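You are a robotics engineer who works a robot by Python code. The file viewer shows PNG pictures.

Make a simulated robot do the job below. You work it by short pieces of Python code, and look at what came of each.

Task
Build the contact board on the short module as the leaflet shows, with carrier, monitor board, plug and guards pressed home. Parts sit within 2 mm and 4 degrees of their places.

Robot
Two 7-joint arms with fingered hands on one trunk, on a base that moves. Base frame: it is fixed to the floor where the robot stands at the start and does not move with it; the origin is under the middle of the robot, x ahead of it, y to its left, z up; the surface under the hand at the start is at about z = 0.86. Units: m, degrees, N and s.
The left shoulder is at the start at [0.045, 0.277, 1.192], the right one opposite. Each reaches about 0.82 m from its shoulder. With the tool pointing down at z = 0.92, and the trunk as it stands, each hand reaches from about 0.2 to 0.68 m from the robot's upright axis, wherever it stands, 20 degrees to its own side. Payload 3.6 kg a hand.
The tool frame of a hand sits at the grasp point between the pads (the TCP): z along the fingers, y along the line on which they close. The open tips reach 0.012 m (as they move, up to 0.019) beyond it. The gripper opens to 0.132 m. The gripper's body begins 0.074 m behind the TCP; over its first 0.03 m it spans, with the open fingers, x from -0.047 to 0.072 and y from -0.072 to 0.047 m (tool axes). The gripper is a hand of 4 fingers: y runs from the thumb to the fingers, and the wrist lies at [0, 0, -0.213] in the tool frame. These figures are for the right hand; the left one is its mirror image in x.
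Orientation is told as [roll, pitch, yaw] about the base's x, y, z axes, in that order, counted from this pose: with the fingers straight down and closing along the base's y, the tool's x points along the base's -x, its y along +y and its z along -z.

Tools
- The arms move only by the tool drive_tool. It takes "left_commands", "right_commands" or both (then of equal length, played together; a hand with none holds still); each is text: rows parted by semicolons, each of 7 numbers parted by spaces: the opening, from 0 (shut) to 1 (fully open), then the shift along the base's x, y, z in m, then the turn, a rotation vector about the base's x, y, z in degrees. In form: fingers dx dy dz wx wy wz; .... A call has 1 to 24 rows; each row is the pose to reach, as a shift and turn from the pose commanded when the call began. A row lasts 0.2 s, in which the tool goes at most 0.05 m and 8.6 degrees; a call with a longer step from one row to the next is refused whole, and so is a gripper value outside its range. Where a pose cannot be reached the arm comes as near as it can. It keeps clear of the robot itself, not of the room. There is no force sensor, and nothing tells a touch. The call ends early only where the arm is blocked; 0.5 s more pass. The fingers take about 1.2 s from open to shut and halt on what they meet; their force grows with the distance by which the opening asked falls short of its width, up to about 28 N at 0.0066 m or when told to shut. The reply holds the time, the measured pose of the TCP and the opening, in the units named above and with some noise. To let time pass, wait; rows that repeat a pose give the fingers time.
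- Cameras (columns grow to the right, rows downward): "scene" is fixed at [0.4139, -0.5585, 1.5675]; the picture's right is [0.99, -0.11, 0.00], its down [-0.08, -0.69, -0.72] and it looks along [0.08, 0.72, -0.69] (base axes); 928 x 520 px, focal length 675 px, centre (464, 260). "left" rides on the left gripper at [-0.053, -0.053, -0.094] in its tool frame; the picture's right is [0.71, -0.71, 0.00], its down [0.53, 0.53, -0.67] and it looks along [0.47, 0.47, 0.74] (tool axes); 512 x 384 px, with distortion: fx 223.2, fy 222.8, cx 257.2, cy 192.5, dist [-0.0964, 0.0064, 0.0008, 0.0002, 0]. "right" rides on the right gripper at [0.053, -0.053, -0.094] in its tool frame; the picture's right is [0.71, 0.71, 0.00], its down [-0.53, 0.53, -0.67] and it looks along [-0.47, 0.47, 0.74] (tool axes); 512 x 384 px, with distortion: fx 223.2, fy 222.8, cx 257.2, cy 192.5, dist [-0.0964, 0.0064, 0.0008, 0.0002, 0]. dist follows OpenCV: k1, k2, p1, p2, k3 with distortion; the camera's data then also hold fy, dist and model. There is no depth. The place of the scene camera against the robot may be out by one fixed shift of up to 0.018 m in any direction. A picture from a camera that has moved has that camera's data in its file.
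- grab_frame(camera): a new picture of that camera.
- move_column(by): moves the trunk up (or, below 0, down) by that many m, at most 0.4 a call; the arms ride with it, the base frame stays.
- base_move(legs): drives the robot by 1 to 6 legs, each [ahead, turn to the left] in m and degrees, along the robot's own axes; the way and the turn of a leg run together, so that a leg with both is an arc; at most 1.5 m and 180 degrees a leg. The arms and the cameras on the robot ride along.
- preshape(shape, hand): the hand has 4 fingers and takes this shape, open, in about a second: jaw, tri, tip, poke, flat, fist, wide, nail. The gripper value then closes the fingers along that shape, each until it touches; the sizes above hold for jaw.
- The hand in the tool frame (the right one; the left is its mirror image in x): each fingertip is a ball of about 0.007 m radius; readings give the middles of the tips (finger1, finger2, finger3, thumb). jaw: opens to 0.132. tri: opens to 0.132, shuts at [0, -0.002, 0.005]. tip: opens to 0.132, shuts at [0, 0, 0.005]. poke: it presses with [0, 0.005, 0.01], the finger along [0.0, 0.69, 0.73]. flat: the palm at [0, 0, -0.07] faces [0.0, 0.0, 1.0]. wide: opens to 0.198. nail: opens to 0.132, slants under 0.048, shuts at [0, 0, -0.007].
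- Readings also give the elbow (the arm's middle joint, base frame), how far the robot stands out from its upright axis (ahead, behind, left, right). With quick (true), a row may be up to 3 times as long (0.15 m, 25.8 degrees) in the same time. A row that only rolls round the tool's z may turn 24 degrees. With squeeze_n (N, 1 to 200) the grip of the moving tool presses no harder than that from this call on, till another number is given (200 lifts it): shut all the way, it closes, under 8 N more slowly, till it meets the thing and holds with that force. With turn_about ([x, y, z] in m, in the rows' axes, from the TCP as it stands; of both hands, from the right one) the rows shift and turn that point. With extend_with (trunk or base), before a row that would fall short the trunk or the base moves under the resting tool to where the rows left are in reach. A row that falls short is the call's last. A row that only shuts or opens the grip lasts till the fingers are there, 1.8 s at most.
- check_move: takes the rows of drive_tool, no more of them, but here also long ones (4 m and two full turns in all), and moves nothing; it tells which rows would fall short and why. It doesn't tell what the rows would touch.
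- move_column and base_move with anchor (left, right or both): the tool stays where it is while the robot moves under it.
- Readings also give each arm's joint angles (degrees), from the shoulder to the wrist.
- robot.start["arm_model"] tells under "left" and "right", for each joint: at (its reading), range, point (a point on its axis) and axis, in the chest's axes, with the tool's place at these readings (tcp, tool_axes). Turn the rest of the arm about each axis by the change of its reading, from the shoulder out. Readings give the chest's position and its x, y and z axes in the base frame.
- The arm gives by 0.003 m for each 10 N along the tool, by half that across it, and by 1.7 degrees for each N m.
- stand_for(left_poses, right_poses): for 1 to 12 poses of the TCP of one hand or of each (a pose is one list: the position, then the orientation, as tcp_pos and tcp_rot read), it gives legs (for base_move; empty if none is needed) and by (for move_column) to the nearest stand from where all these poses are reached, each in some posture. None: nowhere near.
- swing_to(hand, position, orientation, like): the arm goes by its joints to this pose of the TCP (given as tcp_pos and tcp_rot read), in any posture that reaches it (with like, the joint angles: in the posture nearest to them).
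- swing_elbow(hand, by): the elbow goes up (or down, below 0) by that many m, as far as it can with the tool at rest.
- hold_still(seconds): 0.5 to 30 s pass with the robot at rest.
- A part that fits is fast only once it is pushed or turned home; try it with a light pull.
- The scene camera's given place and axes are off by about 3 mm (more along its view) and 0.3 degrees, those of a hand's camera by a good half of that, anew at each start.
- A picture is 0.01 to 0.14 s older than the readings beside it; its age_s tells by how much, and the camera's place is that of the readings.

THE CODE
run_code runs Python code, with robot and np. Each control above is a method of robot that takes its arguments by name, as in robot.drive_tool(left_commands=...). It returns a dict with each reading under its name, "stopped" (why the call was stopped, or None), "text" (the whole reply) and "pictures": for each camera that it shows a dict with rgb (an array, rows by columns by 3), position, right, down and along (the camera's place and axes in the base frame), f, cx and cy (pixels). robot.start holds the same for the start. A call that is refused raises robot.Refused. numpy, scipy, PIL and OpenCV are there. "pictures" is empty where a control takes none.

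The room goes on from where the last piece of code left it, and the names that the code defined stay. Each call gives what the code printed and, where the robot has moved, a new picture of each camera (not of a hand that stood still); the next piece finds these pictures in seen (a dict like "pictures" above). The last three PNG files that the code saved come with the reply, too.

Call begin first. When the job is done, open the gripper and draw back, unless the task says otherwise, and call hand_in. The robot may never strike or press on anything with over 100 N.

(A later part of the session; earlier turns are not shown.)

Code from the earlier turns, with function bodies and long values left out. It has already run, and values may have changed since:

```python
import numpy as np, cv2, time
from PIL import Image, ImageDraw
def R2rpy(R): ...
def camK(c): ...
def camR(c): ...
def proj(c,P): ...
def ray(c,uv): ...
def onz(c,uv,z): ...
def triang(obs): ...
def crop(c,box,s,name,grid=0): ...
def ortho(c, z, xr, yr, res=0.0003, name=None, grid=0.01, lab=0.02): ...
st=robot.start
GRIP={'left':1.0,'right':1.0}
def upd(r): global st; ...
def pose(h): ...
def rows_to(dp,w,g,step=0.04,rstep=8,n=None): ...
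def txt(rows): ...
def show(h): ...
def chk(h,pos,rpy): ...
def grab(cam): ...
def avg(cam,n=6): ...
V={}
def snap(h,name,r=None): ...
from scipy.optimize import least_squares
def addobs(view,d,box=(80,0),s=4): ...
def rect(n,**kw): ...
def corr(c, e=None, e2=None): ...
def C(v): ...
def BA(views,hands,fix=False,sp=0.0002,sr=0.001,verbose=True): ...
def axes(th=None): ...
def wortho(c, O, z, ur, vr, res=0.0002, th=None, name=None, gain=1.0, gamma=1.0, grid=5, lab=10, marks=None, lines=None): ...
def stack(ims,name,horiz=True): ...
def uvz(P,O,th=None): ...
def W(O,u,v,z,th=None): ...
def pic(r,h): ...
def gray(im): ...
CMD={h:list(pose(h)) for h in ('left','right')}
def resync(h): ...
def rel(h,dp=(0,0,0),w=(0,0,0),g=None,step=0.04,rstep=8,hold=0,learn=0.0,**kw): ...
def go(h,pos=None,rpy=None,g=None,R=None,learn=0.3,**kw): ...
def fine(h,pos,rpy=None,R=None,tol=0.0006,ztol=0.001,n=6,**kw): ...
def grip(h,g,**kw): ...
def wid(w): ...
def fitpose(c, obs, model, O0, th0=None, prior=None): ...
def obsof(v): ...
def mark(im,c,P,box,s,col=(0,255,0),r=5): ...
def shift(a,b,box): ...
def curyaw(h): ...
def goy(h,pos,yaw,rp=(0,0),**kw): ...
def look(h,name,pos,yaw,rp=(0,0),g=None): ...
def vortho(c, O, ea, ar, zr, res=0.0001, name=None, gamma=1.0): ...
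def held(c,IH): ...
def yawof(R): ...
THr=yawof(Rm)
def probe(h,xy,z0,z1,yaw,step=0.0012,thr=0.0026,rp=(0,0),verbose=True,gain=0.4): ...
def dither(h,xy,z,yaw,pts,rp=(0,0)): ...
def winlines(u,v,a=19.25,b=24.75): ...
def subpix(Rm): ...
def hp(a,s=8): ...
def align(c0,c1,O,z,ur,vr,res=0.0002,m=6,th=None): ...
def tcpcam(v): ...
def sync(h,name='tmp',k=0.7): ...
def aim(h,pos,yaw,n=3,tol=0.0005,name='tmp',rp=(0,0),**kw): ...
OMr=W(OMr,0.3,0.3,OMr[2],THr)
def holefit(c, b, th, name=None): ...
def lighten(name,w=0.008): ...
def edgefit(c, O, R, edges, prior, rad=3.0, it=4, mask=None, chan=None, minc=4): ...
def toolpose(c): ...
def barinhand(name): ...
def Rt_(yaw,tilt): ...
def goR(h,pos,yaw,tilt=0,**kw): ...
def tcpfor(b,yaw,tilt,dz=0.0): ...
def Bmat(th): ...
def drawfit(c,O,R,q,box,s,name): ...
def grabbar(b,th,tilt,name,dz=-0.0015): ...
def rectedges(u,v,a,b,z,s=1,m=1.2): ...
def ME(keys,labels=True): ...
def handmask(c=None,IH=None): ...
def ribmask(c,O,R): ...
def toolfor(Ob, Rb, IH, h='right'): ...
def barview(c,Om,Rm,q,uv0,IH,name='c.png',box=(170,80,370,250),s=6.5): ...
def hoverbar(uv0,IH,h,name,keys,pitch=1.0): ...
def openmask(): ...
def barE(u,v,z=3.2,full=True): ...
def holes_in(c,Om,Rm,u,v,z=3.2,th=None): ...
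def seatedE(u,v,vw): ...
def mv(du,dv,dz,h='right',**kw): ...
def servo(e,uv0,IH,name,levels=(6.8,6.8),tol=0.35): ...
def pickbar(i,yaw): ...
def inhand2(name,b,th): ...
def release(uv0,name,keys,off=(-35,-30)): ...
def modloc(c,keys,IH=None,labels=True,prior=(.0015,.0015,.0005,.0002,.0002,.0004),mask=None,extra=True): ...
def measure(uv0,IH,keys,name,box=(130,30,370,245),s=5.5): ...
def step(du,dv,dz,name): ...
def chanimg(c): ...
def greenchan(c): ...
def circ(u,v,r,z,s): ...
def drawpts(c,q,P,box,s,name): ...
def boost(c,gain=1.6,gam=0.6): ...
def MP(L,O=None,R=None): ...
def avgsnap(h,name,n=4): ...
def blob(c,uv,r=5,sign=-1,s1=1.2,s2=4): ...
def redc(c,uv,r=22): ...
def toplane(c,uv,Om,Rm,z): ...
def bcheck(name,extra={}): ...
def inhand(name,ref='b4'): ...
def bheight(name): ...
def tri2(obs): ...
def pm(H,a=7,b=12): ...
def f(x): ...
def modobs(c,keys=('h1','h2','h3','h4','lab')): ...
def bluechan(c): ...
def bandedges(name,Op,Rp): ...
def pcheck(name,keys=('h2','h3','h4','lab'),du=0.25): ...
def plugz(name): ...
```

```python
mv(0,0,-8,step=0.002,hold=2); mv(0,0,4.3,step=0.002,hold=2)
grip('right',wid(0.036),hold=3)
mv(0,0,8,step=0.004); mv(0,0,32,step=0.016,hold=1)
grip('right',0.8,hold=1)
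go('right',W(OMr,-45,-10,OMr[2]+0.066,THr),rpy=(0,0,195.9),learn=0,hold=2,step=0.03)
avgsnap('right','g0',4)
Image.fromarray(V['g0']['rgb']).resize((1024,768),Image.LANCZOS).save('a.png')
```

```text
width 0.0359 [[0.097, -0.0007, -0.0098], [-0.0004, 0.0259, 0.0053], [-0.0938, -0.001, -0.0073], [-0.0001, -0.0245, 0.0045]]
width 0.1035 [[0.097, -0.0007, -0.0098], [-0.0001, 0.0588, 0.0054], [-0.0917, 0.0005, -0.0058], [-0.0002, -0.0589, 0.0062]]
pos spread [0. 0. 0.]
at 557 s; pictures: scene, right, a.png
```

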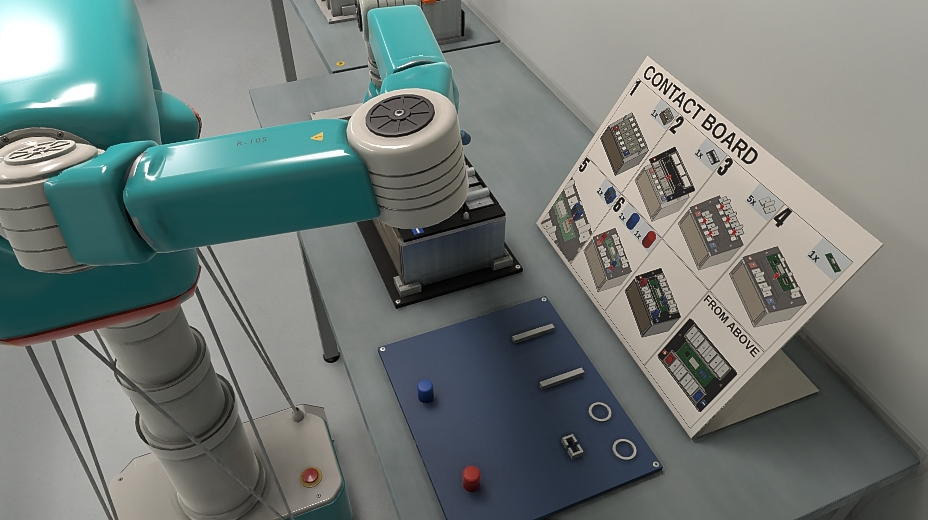

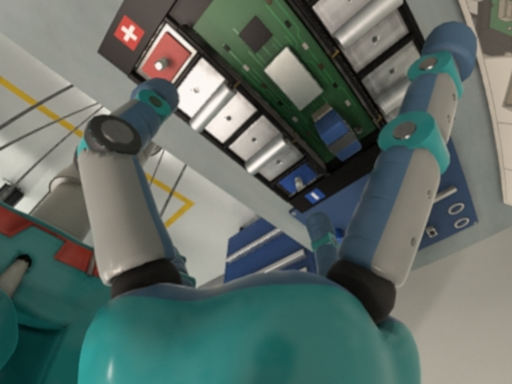

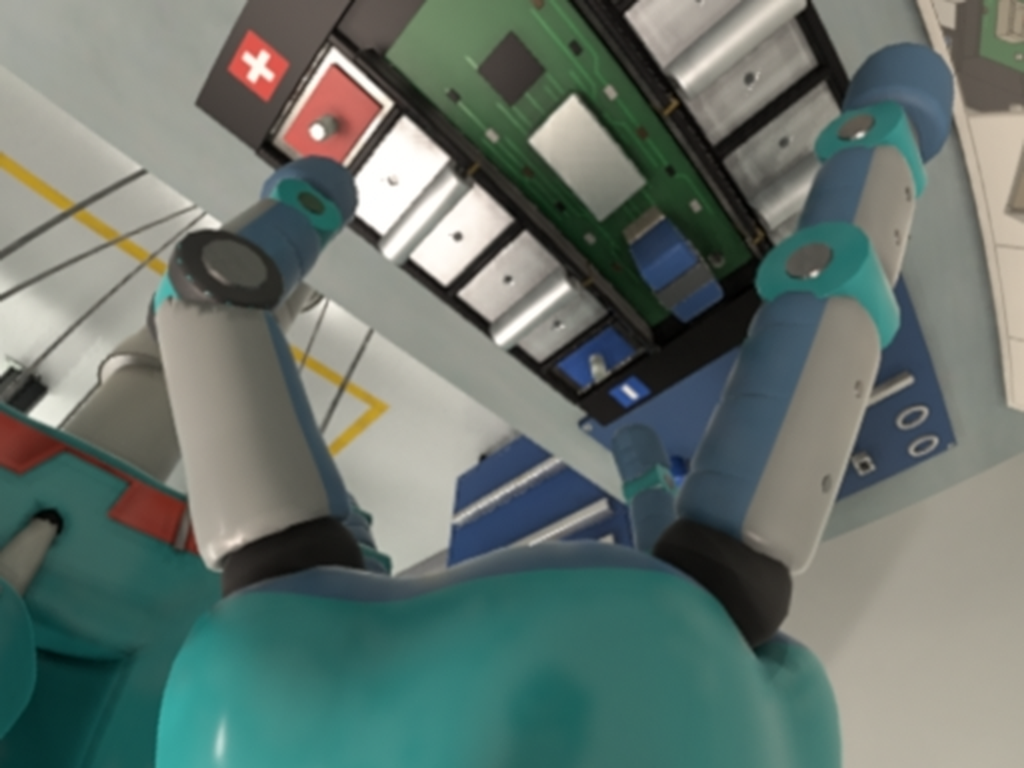

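```python
SR=np.array([-50.6,66.75]); SB=np.array([-50.6,-66.75])
zS=OMr[2]+0.066
goR('right',W(OMr,*(SB+[-12,0]),zS,THr),150.9,hold=2); avgsnap('right','sb1',4)
goR('right',W(OMr,*(SB+[0,-12]),zS,THr),240.9,hold=2); avgsnap('right','sb2',4)
goR('right',W(OMr,*(SR+[0,-12]),zS,THr),240.9,hold=2); avgsnap('right','sr2',4)
goR('right',W(OMr,*(SR+[-12,0]),zS,THr),150.9,hold=2); avgsnap('right','sr1',4)
ims=[crop(C(n),(150,0,370,200),3.5,'a.png',20) if False else Image.fromarray(V[n]['rgb'][0:200,147:367]).resize((770,700),Image.BICUBIC) for n in ('sb1','sb2','sr1','sr2')]
im=Image.new('RGB',(1540,1400)); [im.paste(a,(770*(i%2),700*(i//2))) for i,a in enumerate(ims)]; im.save('a.png')
```

```text
pos spread [0. 0. 0.]
pos spread [0. 0. 0.]
pos spread [0. 0. 0.]
pos spread [0. 0. 0.]
at 566 s; pictures: scene, right, a.png
```

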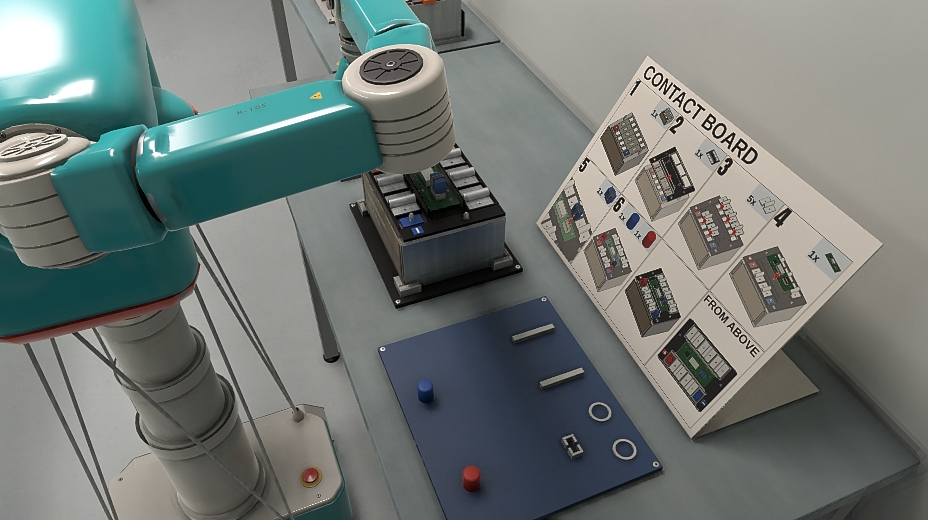

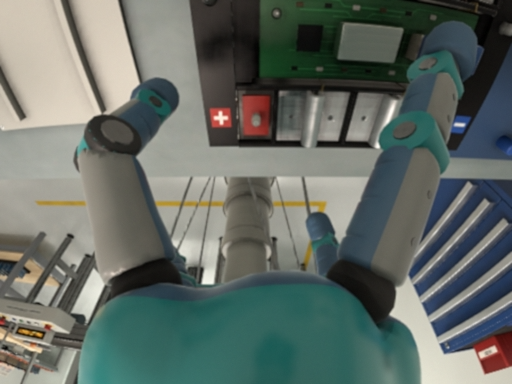

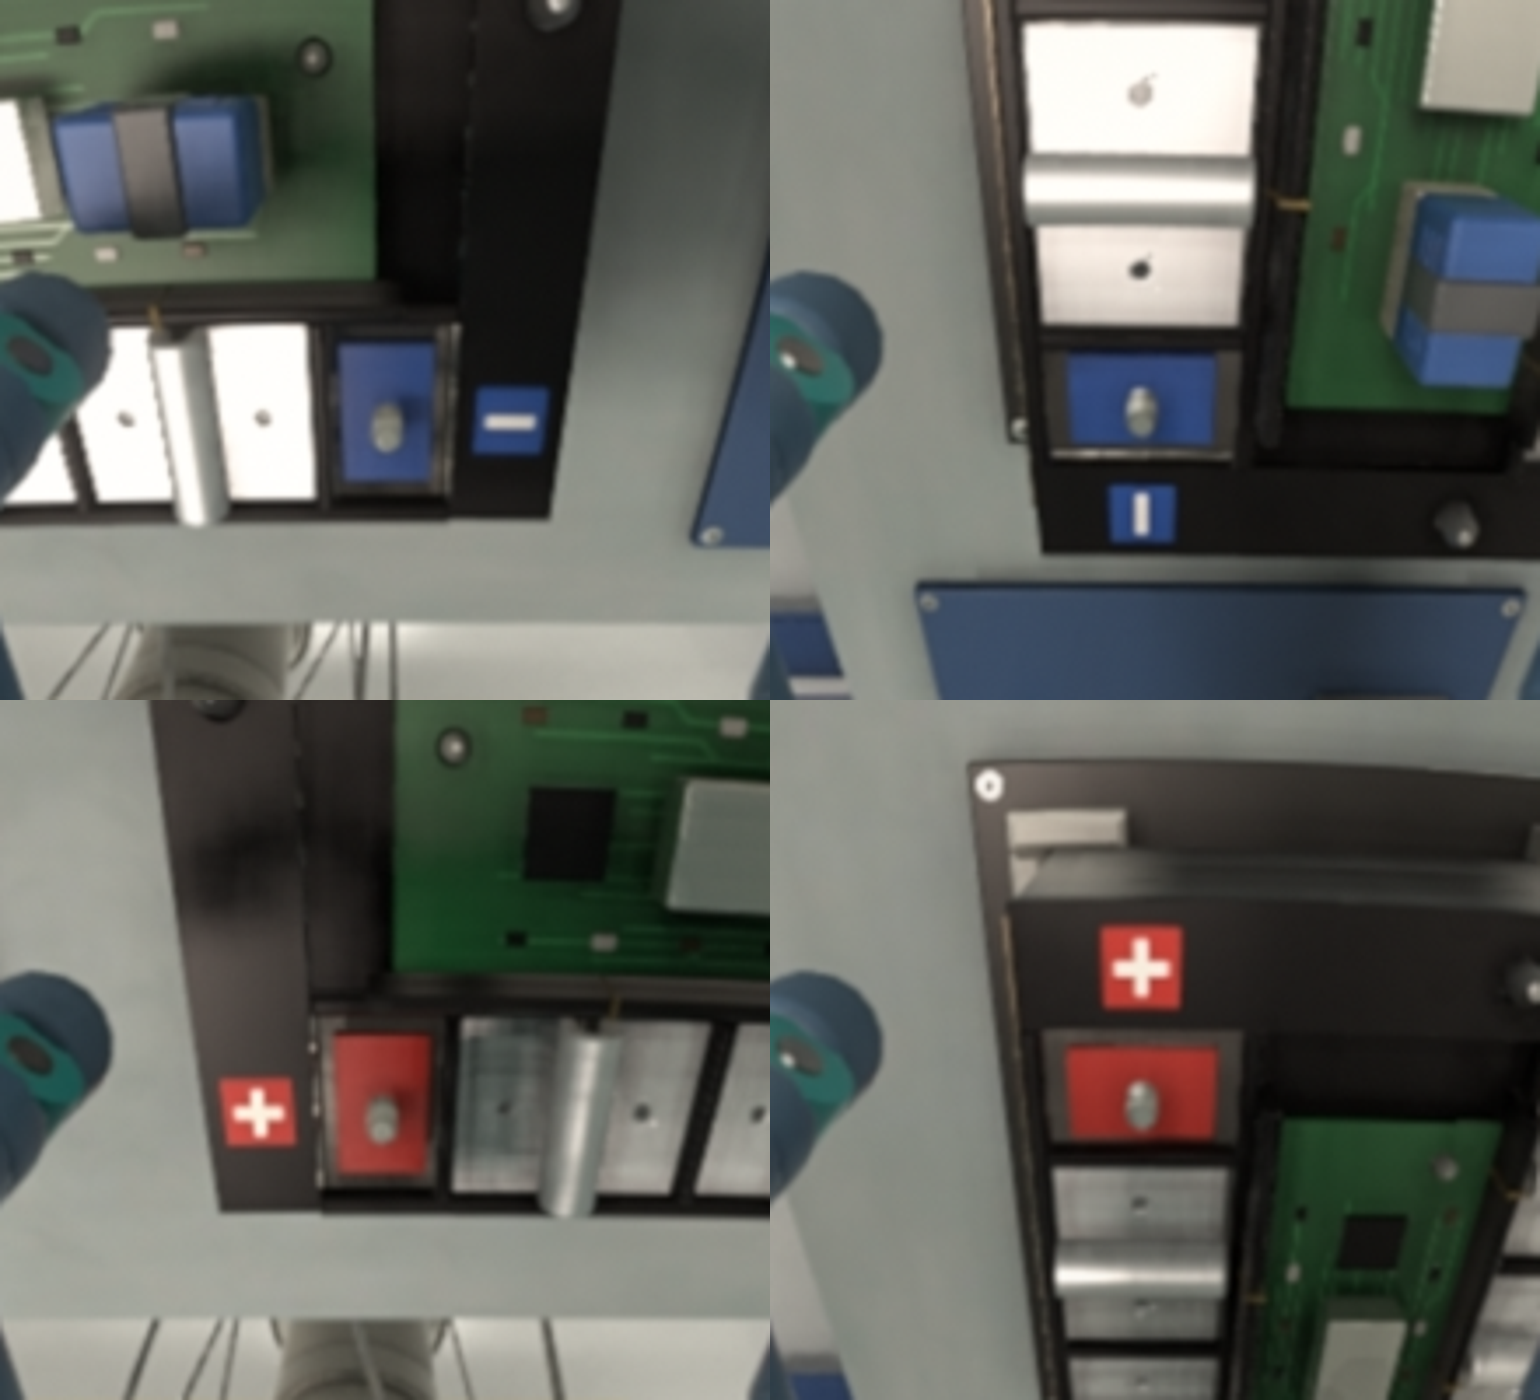

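```python
GR=np.array([0.4712,-0.1779,0.8865]); GB=np.array([0.430,-0.0568,0.887])
p=CMD['right'][0]; go('right',[p[0],p[1],1.04],learn=0)
goR('right',W(GR,0,0,1.04,THr),150.9)
goR('right',W(GR,0,0,0.96,THr),150.9,hold=1)
r=upd(robot.preshape(shape='jaw',hand='right')); GRIP['right']=1.0; print(st['right_fingertips'])
goR('right',W(GR,-10,0,0.92,THr),150.9,hold=2,g=0.6); avgsnap('right','r1',4)
goR('right',W(GR,0,-10,0.92,THr),240.9,hold=2); avgsnap('right','r2',4)
ims=[wortho(boost(C(n),1.3,0.8),GR,0.8865,(-25,25),(-25,25),0.00008,th=THr) for n in ('r1','r2')]
im=Image.new('RGB',(1250,625)); [im.paste(a,(625*i,0)) for i,a in enumerate(ims)]; im.save('a.png')
```

```text
[[0.0727, -0.0003, 0.0051], [0.0, 0.0717, 0.0049], [-0.0728, -0.0003, 0.0049], [0.0001, -0.073, 0.0053]]
pos spread [0. 0. 0.]
pos spread [0. 0. 0.]
at 575 s; pictures: scene, right, a.png
```

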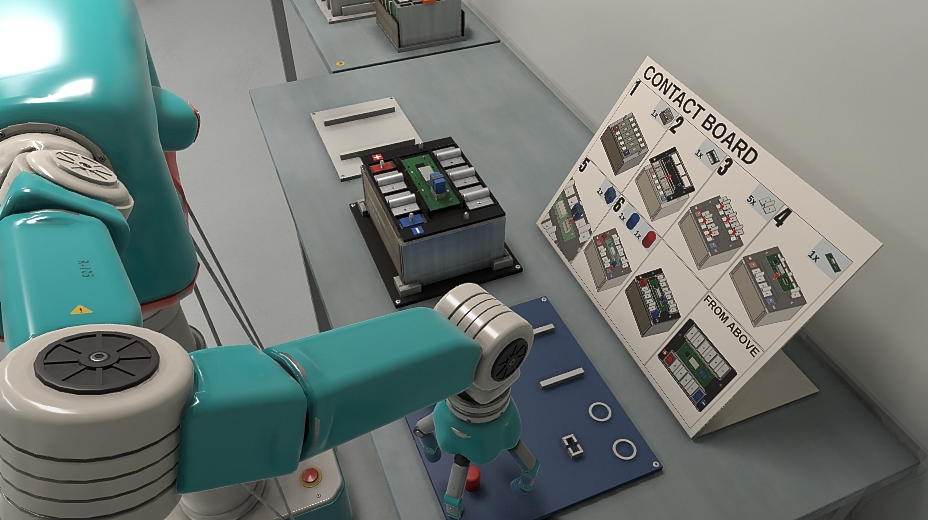

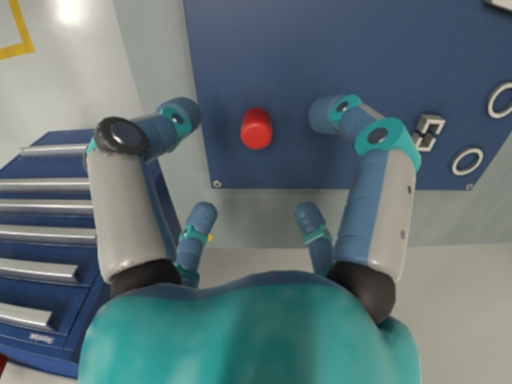

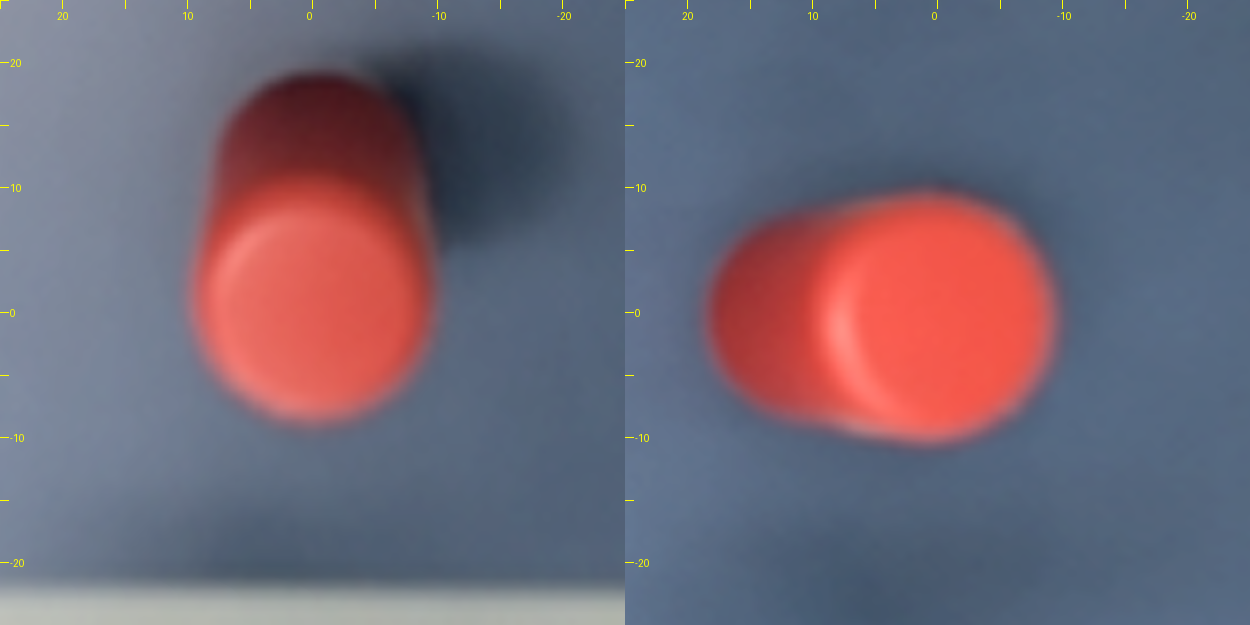

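```python
GR=W(GR,-0.4,-0.1,0.8865,THr)
goR('right',W(GR,0,0,0.912,THr),240.9,g=wid(0.034),hold=3)
c=aim('right',W(GR,0,0,0.910,THr),240.9,name='r3',step=0.01)
def chroma(c,col):
    a=c['rgb'].astype(np.float32); s=a.sum(-1)+20
    return 400*(a[...,0]-a[...,1])/s if col=='r' else 400*(a[...,2]-a[...,1])/s
def guardpts(c,O,R=np.eye(3),Rg=10,H=22,rr=3):
    # silhouette points (px) with outward normals
    a=np.radians(np.arange(0,360,3)); prof=[(Rg,-H)]+[(Rg-rr+rr*np.cos(t),-rr+rr*np.sin(t)) for t in np.linspace(0,np.pi/2,7)]
    P=np.concatenate([np.stack([r*np.cos(a),r*np.sin(a),z+0*a],1) for r,z in prof])/1e3
    uv=proj(c,O+P@R.T); from scipy.spatial import ConvexHull
    h=ConvexHull(uv); return uv[h.vertices],h.equations
def guardfit(c,O,col,prior=(.003,.003,.0002),mask=None,name=None,fitH=False,rad=3.0):
    from scipy.ndimage import map_coordinates
    ch=cv2.GaussianBlur(chroma(c,col),(0,0),0.6); x=np.zeros(5); B=Bmat(THr)
    for it in range(3):
        uv,eq=guardpts(c,O+B@x[:3],Rg=10+x[3]*1e3,H=22+x[4]*1e3); cl=np.vstack([uv,uv[:1]]); L=np.concatenate([[0],np.cumsum(np.linalg.norm(np.diff(cl,axis=0),axis=1))])
        t=np.arange(0,L[-1],1.0); p=np.stack([np.interp(t,L,cl[:,0]),np.interp(t,L,cl[:,1])],1); n=eq[(p@eq[:,:2].T+eq[:,2]).argmax(1),:2]
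        s=np.arange(-rad,rad+.01,0.25); G=p[:,None]+s[None,:,None]*n[:,None]; pr=map_coordinates(ch,[G[...,1],G[...,0]],order=3)
        lo=pr[:,-3:].mean(1); hi=pr[:,:3].mean(1); ok=(hi-lo)>12
        off=-rad+(np.clip((pr-lo[:,None])/(hi-lo+1e-6)[:,None],0,1).sum(1)-0.5)*0.25; q=p+off[:,None]*n
        if mask is not None: ok&=~mask[q[:,1].round().astype(int),q[:,0].round().astype(int)]
        def f(y):
            _,e_=guardpts(c,O+B@y[:3],Rg=10+y[3]*1e3,H=22+y[4]*1e3)
            return np.concatenate([(q[ok]@e_[:,:2].T+e_[:,2]).max(1)/0.5,y/np.array(list(prior)+[0.0005,0.001 if fitH else 0.00005])])
        sol=least_squares(f,x,x_scale=1e-3,loss='cauchy',diff_step=None); x=sol.x
    print('guardfit n=%d/%d med %.2f'%(ok.sum(),len(ok),0.5*np.median(np.abs(sol.fun[:-5]))),np.round(x*1e3,2))
    if name:
        m=p.mean(0).astype(int); box=(m[0]-45,m[1]-45,m[0]+45,m[1]+45); im=drawpts(boost(c,1.3,0.8),q[ok],[],box,8,name); d=ImageDraw.Draw(im)
        uv,_=guardpts(c,O+B@x[:3],Rg=10+x[3]*1e3,H=22+x[4]*1e3); d.line([tuple((a+.5-box[:2])*8) for a in np.vstack([uv,uv[:1]])],fill=(0,255,0)); im.save(name)
    return O+B@x[:3]
for n in ('r1','r2','r3'):
    g=guardfit(C(n),GR,'r',name='a.png',fitH=True); print(n,np.round(uvz(g,GR,THr),2),np.round(uvz(tcpcam(V[n])[0],GR,THr),2))
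```

```text
aim 3 err uvz [0.1 1.1 0.1] yaw 240.9
guardfit n=117/117 med 0.13 [ 0.32 -0.05  0.   -0.13  1.68]
r1 [  0.32  -0.05 886.5 ] [ -7.92   0.24 920.46]
guardfit n=118/118 med 0.09 [ 0.01 -0.54  0.   -0.07  1.72]
r2 [  0.01  -0.54 886.5 ] [ -0.46  -9.46 919.86]
guardfit n=121/121 med 0.06 [ 1.18 -0.92  0.01 -0.02  1.65]
r3 [  1.18  -0.92 886.51] [  0.2    1.36 910.15]
at 578 s; pictures: scene, right, a.png
```

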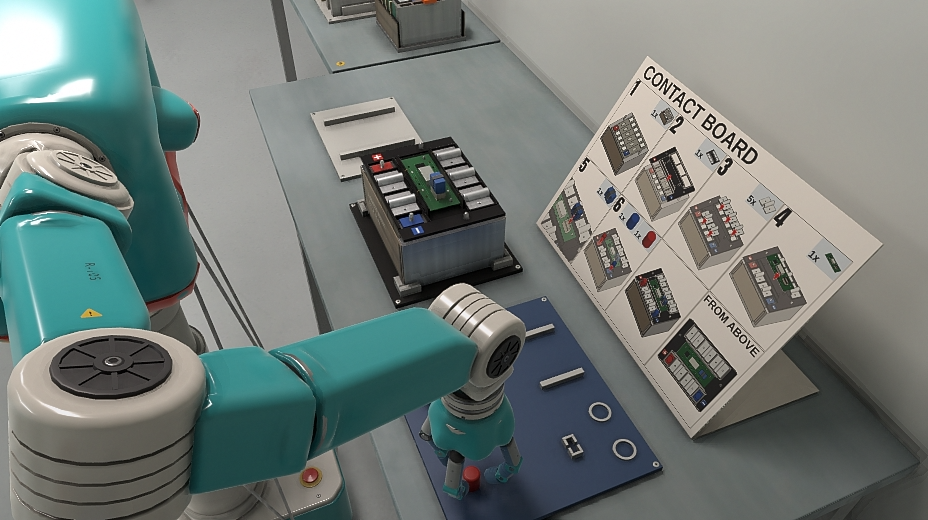

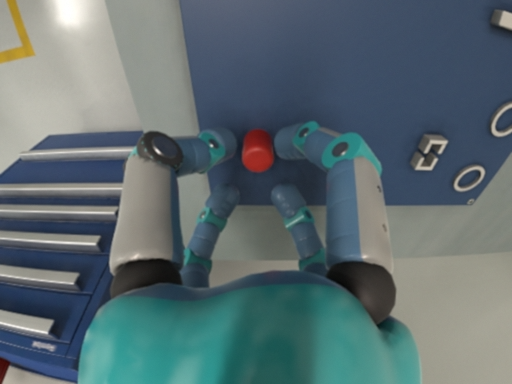

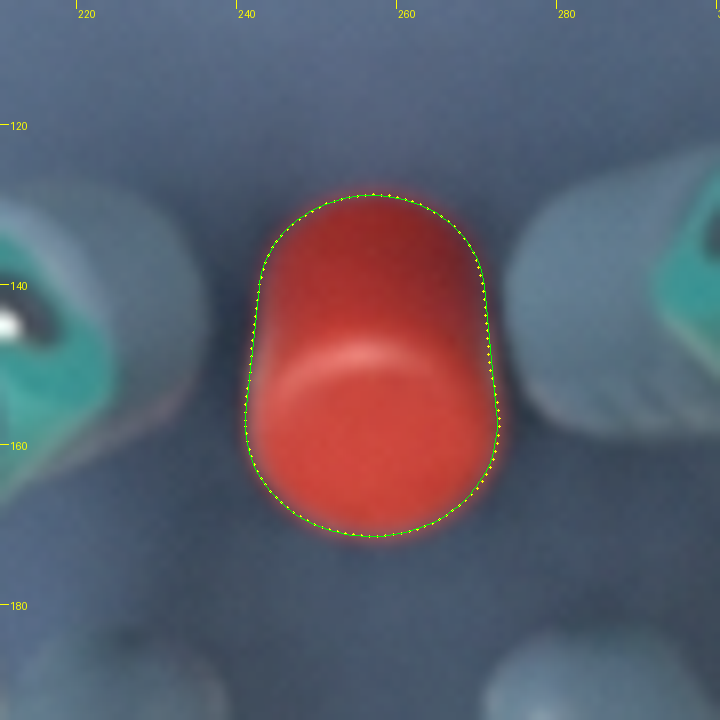

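```python
mv(1.0,-1.4,0,hold=1); mv(0,0,-21.7,step=0.007,hold=2); avgsnap('right','r4',3)
import functools
_gp=guardpts
def guardpts(c,O,R=np.eye(3),Rg=10,H=22,rr=3): return _gp(c,O,R,Rg,H+2,rr)
GR[2]=0.888
c=C('r4'); g=guardfit(c,GR,'r',name='a.png'); pt=tcpcam(V['r4'])[0]; print(np.round(uvz(g,GR,THr),2),np.round(uvz(pt,GR,THr),2),CMD['right'][0],st['right_fingertips'])
```

```text
pos spread [0. 0. 0.]
guardfit n=141/141 med 0.15 [ 0.91 -1.06  0.   -0.14  0.  ]
[  0.91  -1.06 888.  ] [  1.84  -0.82 887.88] [ 0.4721 -0.1786  0.8884] [[0.0238, -0.0001, 0.0059], [0.0001, 0.0226, 0.0044], [-0.0237, 0.0004, 0.0049], [-0.0003, -0.0229, 0.0044]]
at 580 s; pictures: scene, right, a.png
```

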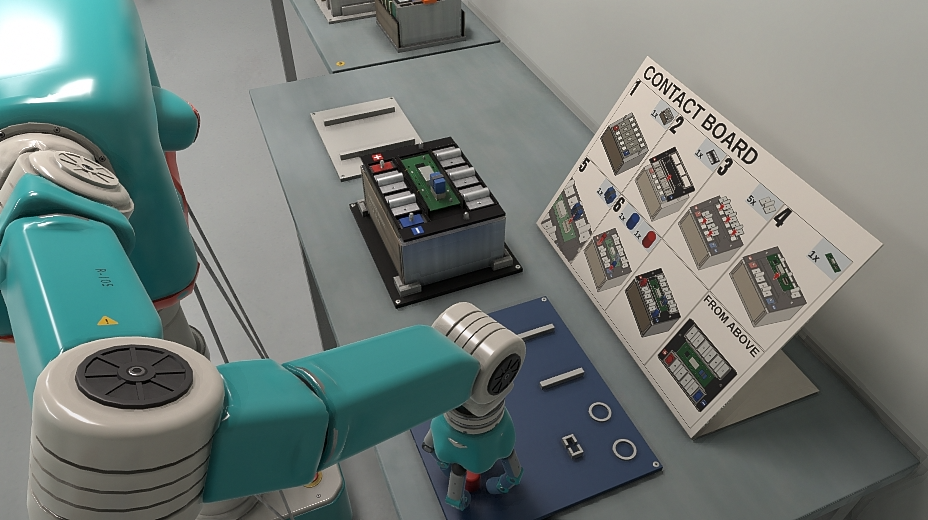

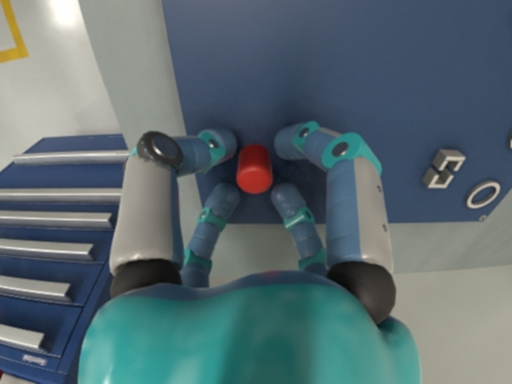

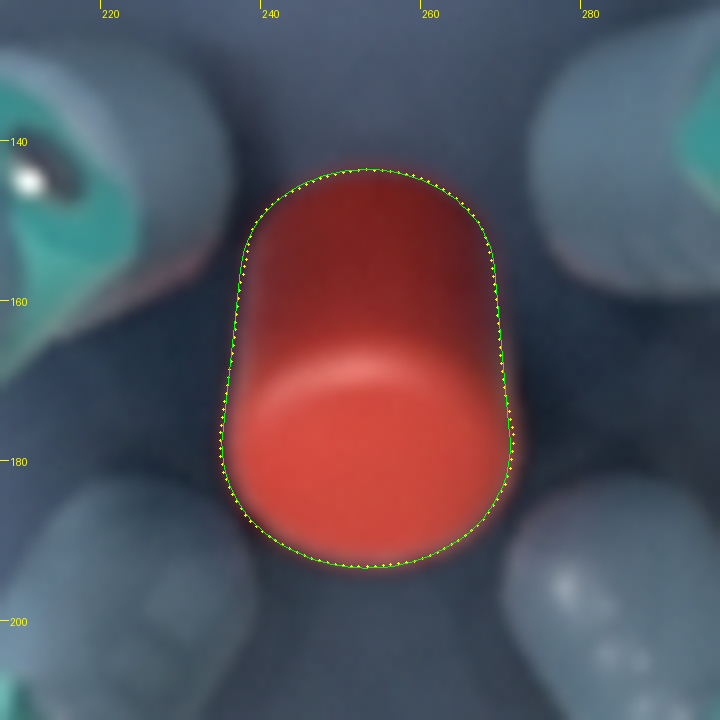

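```python
mv(-0.8,-0.2,0,hold=1); avgsnap('right','r5',2)
grip('right',wid(0.024),hold=1); grip('right',0,hold=3,squeeze_n=12); avgsnap('right','r6',2)
mv(0,0,8,step=0.004); mv(0,0,25,step=0.012,hold=2); avgsnap('right','r7',3)
print(st['right_fingertips'],st['right_grip_width'])
for n in ('r5','r6'): print(n,np.round(uvz(tcpcam(V[n])[0],GR,THr),2))
ims=[crop(boost(C(n),1.3,0.8),(212,120,302,210),6,'a.png',10) for n in ('r5','r6','r7')]
im=Image.new('RGB',(1620,540)); [im.paste(a,(540*i,0)) for i,a in enumerate(ims)]; im.save('a.png')
```

```text
pos spread [0. 0. 0.]
width 0.0239 [[0.0166, 0.0002, 0.0049], [0.0001, 0.0174, 0.0047], [-0.0174, 0.0, 0.0045], [-0.0007, -0.0179, 0.0052]]
width 0.0161 [[0.0127, 0.0007, 0.0056], [-0.0001, 0.0141, 0.0054], [-0.0141, 0.0001, 0.0044], [0.0003, -0.0127, 0.0048]]
pos spread [0. 0. 0.]
pos spread [0. 0. 0.]
[[0.0127, 0.0007, 0.0056], [-0.0001, 0.0141, 0.0054], [-0.0141, 0.0001, 0.0044], [0.0003, -0.0127, 0.0048]] 0.016
r5 [  0.33  -0.13 889.03]
r6 [  0.36  -0.28 889.05]
at 585 s; pictures: scene, right, a.png
```

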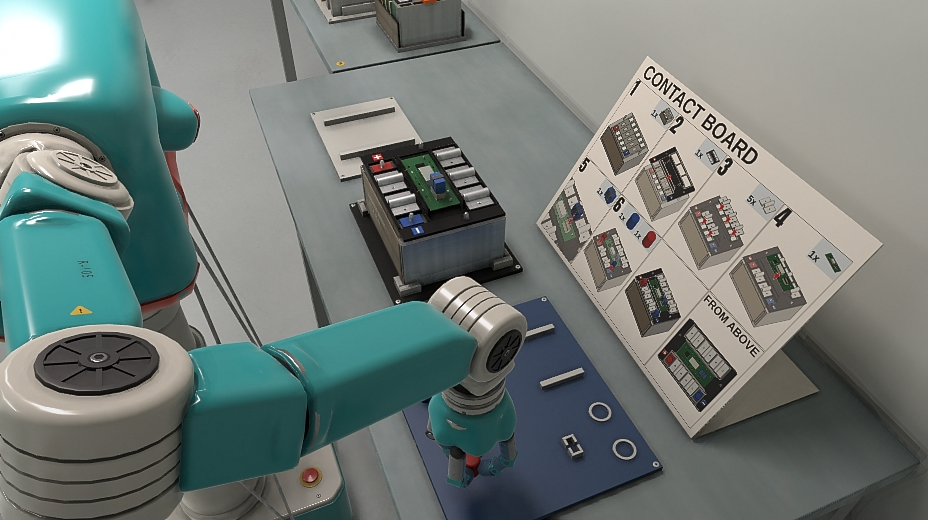

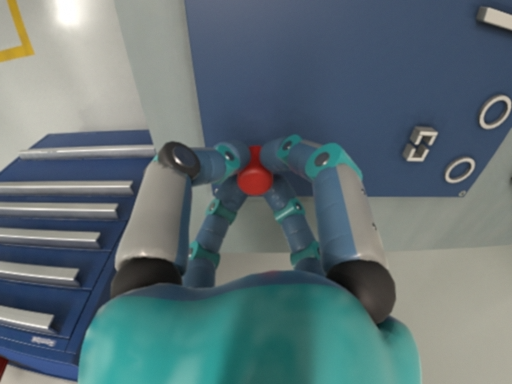

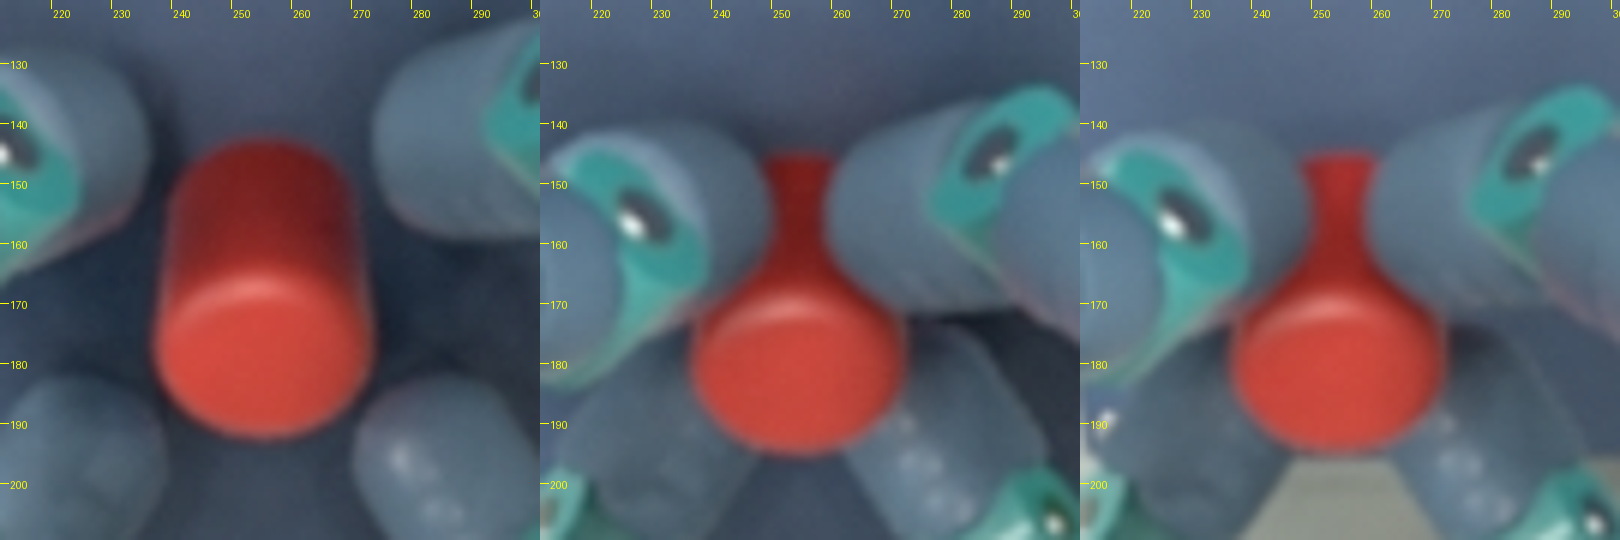

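```python
gm=np.ones((384,512),bool); gm[175:205,228:282]=False; gm[138:151,251:258]=False
def ginhand(name,col,dz=-0.4,pic=None):
    c=C(name); pt,Rt=tcpcam(V[name]); O0=pt+Bmat(THr)@[0,-0.001,dz/1e3]
    g=guardfit(c,O0,col,prior=(.003,.003,.00002),mask=gm,name=pic); print('guard-tcp',np.round(Bmat(THr).T@(g-pt)*1e3,2)); return g
g=ginhand('r7','r',pic='b.png')
p=CMD['right'][0]; go('right',[p[0],p[1],1.045],learn=0,step=0.035)
tg=W(OMr,SR[0],SR[1]+1.3,OMr[2]+0.062,THr)
go('right',[tg[0],tg[1],1.045],learn=0,step=0.035,hold=1)
go('right',tg,learn=0,step=0.015,hold=2); avgsnap('right','r8',3)
g=ginhand('r8','r'); print(np.round(uvz(g,OMr,THr),2))
crop(C('r8'),(167,20,347,210),5,'a.png',20)
```

```text
guardfit n=70/141 med 0.06 [-0.26 -0.55 -0.   -0.12 -0.  ]
guard-tcp [-0.26 -1.55 -0.4 ]
pos spread [0. 0. 0.]
guardfit n=69/141 med 0.14 [ 0.02 -0.31 -0.   -0.07 -0.  ]
guard-tcp [ 0.02 -1.31 -0.4 ]
[ -49.24   68.05 1018.12]
at 591 s; pictures: scene, right, b.png, a.png
```

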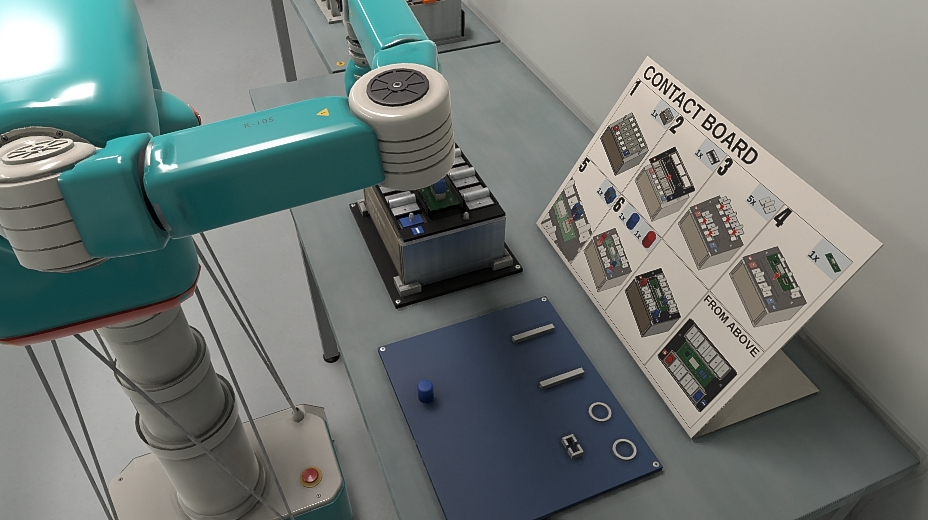

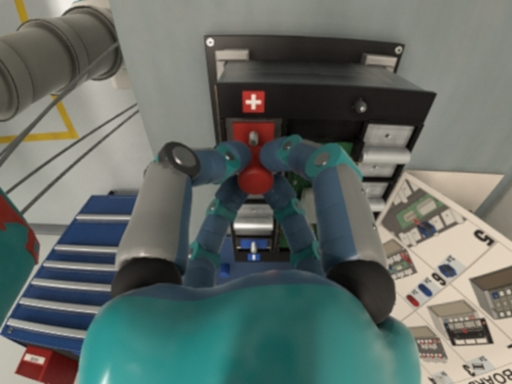

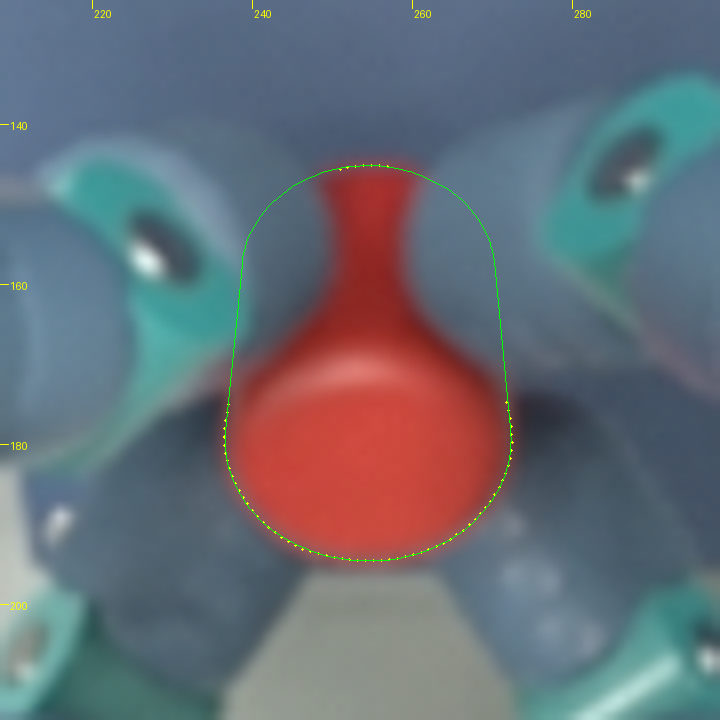

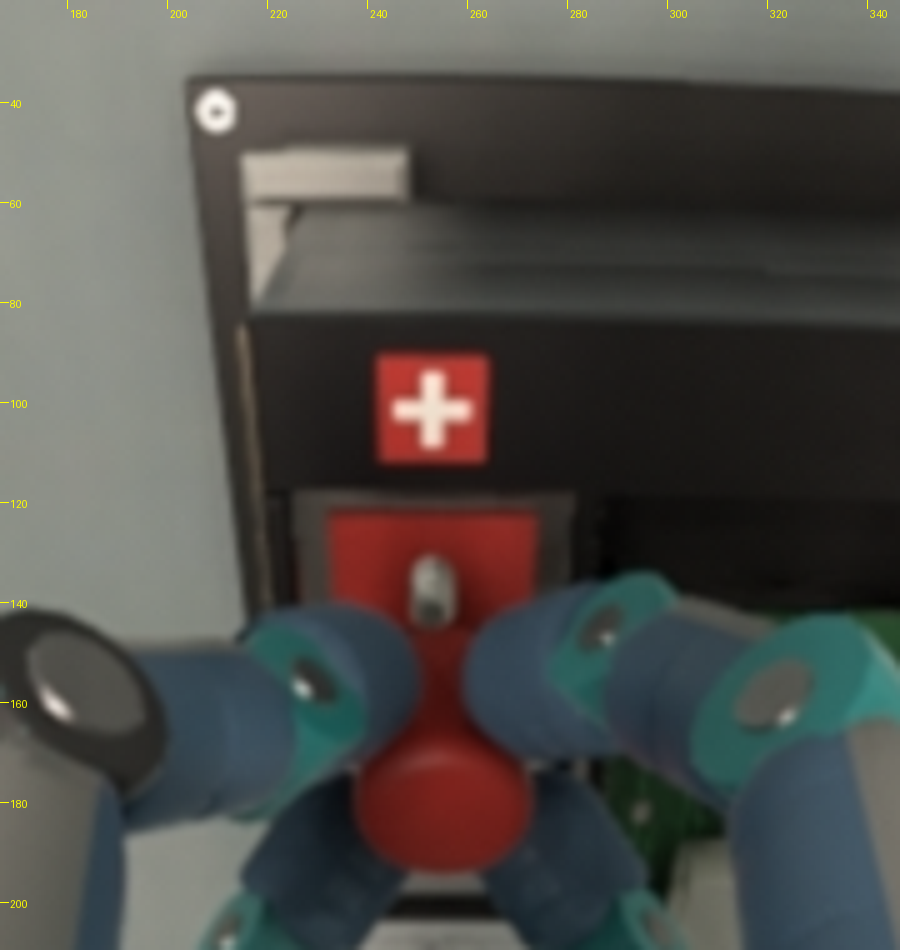

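```python
def plateE(s): return rectedges(-50.6,s*92.5,7.5,7.5,4.5)+rectedges(-50.6,s*66.75,14.8,9.5,4.0,m=2)
from scipy.ndimage import map_coordinates
def edgepos(c,Om,Rm,ch,P0,n,t,L,rad=2.0):
    s=np.arange(-rad,rad+.01,0.05); pr=0
    for k in np.linspace(-L,L,9):
        uv=proj(c,MP(np.array(P0)+k*np.array(t)+s[:,None]*np.array(n),Om,Rm)); pr=pr+map_coordinates(ch,[uv[:,1],uv[:,0]],order=3)
    g=np.abs(np.gradient(pr)); w=np.clip(g-0.5*g.max(),0,None); return (s*w).sum()/w.sum()
ims=[]
for n,s,col in (('sr1',1,'r'),('sr2',1,'r'),('sb1',-1,'b'),('sb2',-1,'b')):
    c=C(n); ch=chroma(c,col)
    Om,Rm,q=edgefit(c,OMr,Bmat(THr),plateE(s),np.array([.003,.003,.0005,.0005,.0005,.003]),chan=ch,rad=4,minc=5)
    V[n]['Om']=Om; V[n]['Rm']=Rm; chb=cv2.GaussianBlur(ch,(0,0),0.5)
    out=[]
    for (u,v,a,b,z) in ((-50.6,s*92.5,7.5,7.5,4.5),(-50.6,s*66.75,14.8,9.5,4.0)):
        e1=u+a+edgepos(c,Om,Rm,chb,(u+a,v,z),(1,0,0),(0,1,0),b-2); e2=u-a+edgepos(c,Om,Rm,chb,(u-a,v,z),(1,0,0),(0,1,0),b-2)
        e3=v+b+edgepos(c,Om,Rm,chb,(u,v+b,z),(0,1,0),(1,0,0),a-2); e4=v-b+edgepos(c,Om,Rm,chb,(u,v-b,z),(0,1,0),(1,0,0),a-2)
        out.append(np.round([(e1+e2)/2,(e3+e4)/2,e1-e2,e3-e4],2).tolist())
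    print(n,out)
    ims.append(wortho(boost(c,1.4,0.8),Om,Om[2]+0.004,(-70,-31),(s*66.75-15,s*66.75+15),0.00006,th=yawof(Rm),lines=[[(-50.6,s*66.75-15),(-50.6,s*66.75+15)],[(-70,s*66.75),(-31,s*66.75)]]))
im=Image.new('RGB',(1000,1300)); [im.paste(a,(500*(i%2),650*(i//2))) for i,a in enumerate(ims)]; im.save('a.png')
```

```text
edgefit n=119/128 med|r|=0.25 shift [ 0.62 -0.24  3.39] rot [ 0.    0.   -0.02]
sr1 [[-50.79, 92.08, 15.64, 15.64], [-50.03, 66.92, 30.78, 19.08]]
edgefit n=95/128 med|r|=0.21 shift [-1.45  1.84  4.33] rot [ 0.   -0.   -0.57]
sr2 [[-50.79, 90.71, 15.73, 15.16], [-50.59, 66.68, 29.51, 19.15]]
edgefit n=108/128 med|r|=0.37 shift [ 3.47 -1.23  5.82] rot [-0.   0.  -0.8]
sb1 [[-51.29, -91.59, 16.22, 16.14], [-50.54, -66.77, 30.15, 19.09]]
edgefit n=125/128 med|r|=0.39 shift [-0.93  3.58 10.78] rot [-0.   -0.    0.02]
sb2 [[-50.38, -91.92, 15.88, 16.28], [-50.29, -66.83, 28.42, 19.41]]
at 591 s; pictures: a.png
```

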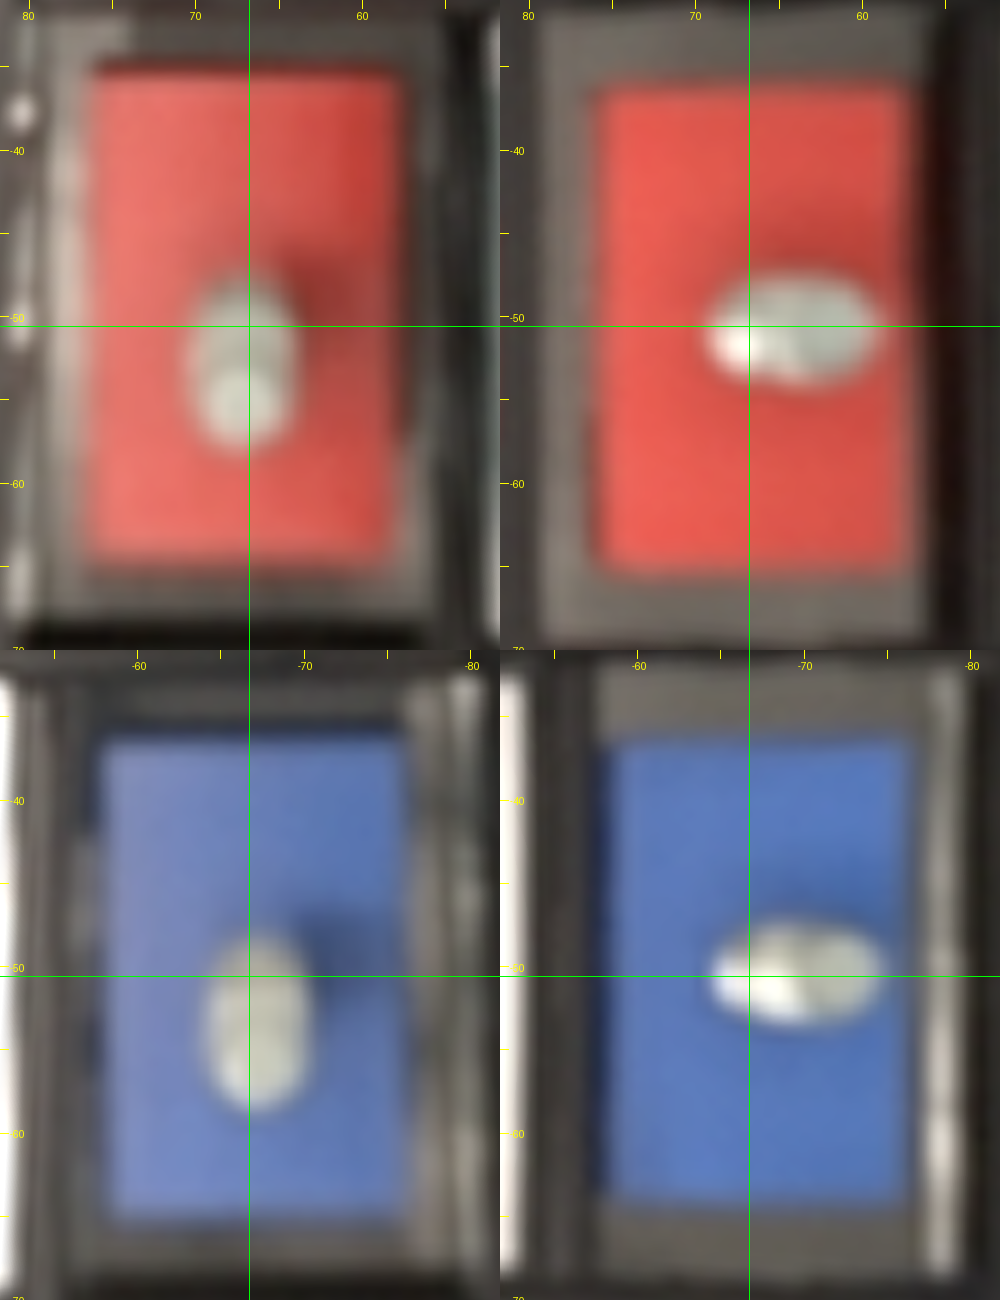

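```python
def rectmeas(c,Om,Rm,ch,u,v,a,b,z,it=2,sides=(1,1,1,1)):
    for i in range(it):
        e1=u+a+edgepos(c,Om,Rm,ch,(u+a,v,z),(1,0,0),(0,1,0),b-2.5,3); e2=u-a+edgepos(c,Om,Rm,ch,(u-a,v,z),(1,0,0),(0,1,0),b-2.5,3)
        e3=v+b+edgepos(c,Om,Rm,ch,(u,v+b,z),(0,1,0),(1,0,0),a-2.5,3); e4=v-b+edgepos(c,Om,Rm,ch,(u,v-b,z),(0,1,0),(1,0,0),a-2.5,3)
        u,v=(e1+e2)/2,(e3+e4)/2
    return np.round([u,v,e1-e2,e3-e4],2)
def lin(c,col):
    a=c['rgb'].astype(np.float32); return cv2.GaussianBlur(a[...,0]-a[...,1] if col=='r' else a[...,2]-a[...,0],(0,0),0.5)
Rm=Bmat(THr); ims=[]
for n,s,col in (('sr1',1,'r'),('sr2',1,'r'),('sb1',-1,'b'),('sb2',-1,'b')):
    c=C(n); ch=lin(c,col)
    print(n,'cam',np.round(uvz(c['position'],OMr,THr)-[0,0,958.2],1))
    print('  label',rectmeas(c,OMr,Rm,ch,-50.6,s*92.5,7.5,7.5,4.0),'plate',rectmeas(c,OMr,Rm,ch,-50.6,s*66.75,14.8,9.5,4.0))
    o=modobs(c,('n1','n2') if s>0 else ('n3','n4')); print('  ',{k:np.round(toplane(c,o[k],OMr,Rm,4.0),2).tolist() for k in o})
    ims.append(wortho(boost(c,1.4,0.8),OMr,OMr[2]+0.004,(-70,-31),(s*66.75-15,s*66.75+15),0.00006,th=THr,lines=[[(-50.6,s*66.75-15),(-50.6,s*66.75+15)],[(-70,s*66.75),(-31,s*66.75)]]))
im=Image.new('RGB',(1000,1300)); [im.paste(a,(500*(i%2),650*(i//2))) for i,a in enumerate(ims)]; im.save('a.png')
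```

```text
sr1 cam [ 14.7  66.3 158.7]
  label [-51.69  92.57  14.82  14.86] plate [-50.77  67.02  30.02  18.89]
   {'n1': [-50.77, 41.72, 4.0], 'n2': [-51.54, 12.85, 4.0]}
sr2 cam [-49.1 128.8 158.4]
  label [-51.44  91.51  14.74  14.67] plate [-51.53  67.21  29.75  19.09]
   {'n1': [-52.54, 42.33, 4.0], 'n2': [-52.36, 15.32, 4.0]}
sb1 cam [ 15.5 -67.3 157.3]
  label [-51.87 -93.08  14.77  15.03] plate [-50.57 -67.58  29.95  18.84]
   {'n3': [-50.79, -13.57, 4.0], 'n4': [-51.12, -42.09, 4.0]}
sb2 cam [-48.8  -4.5 159.4]
  label [-51.43 -94.86  14.82  15.43] plate [-51.35 -68.04  29.83  19.53]
   {'n3': [-51.03, -14.08, 4.0], 'n4': [-51.48, -42.51, 4.0]}
at 591 s; pictures: a.png
```

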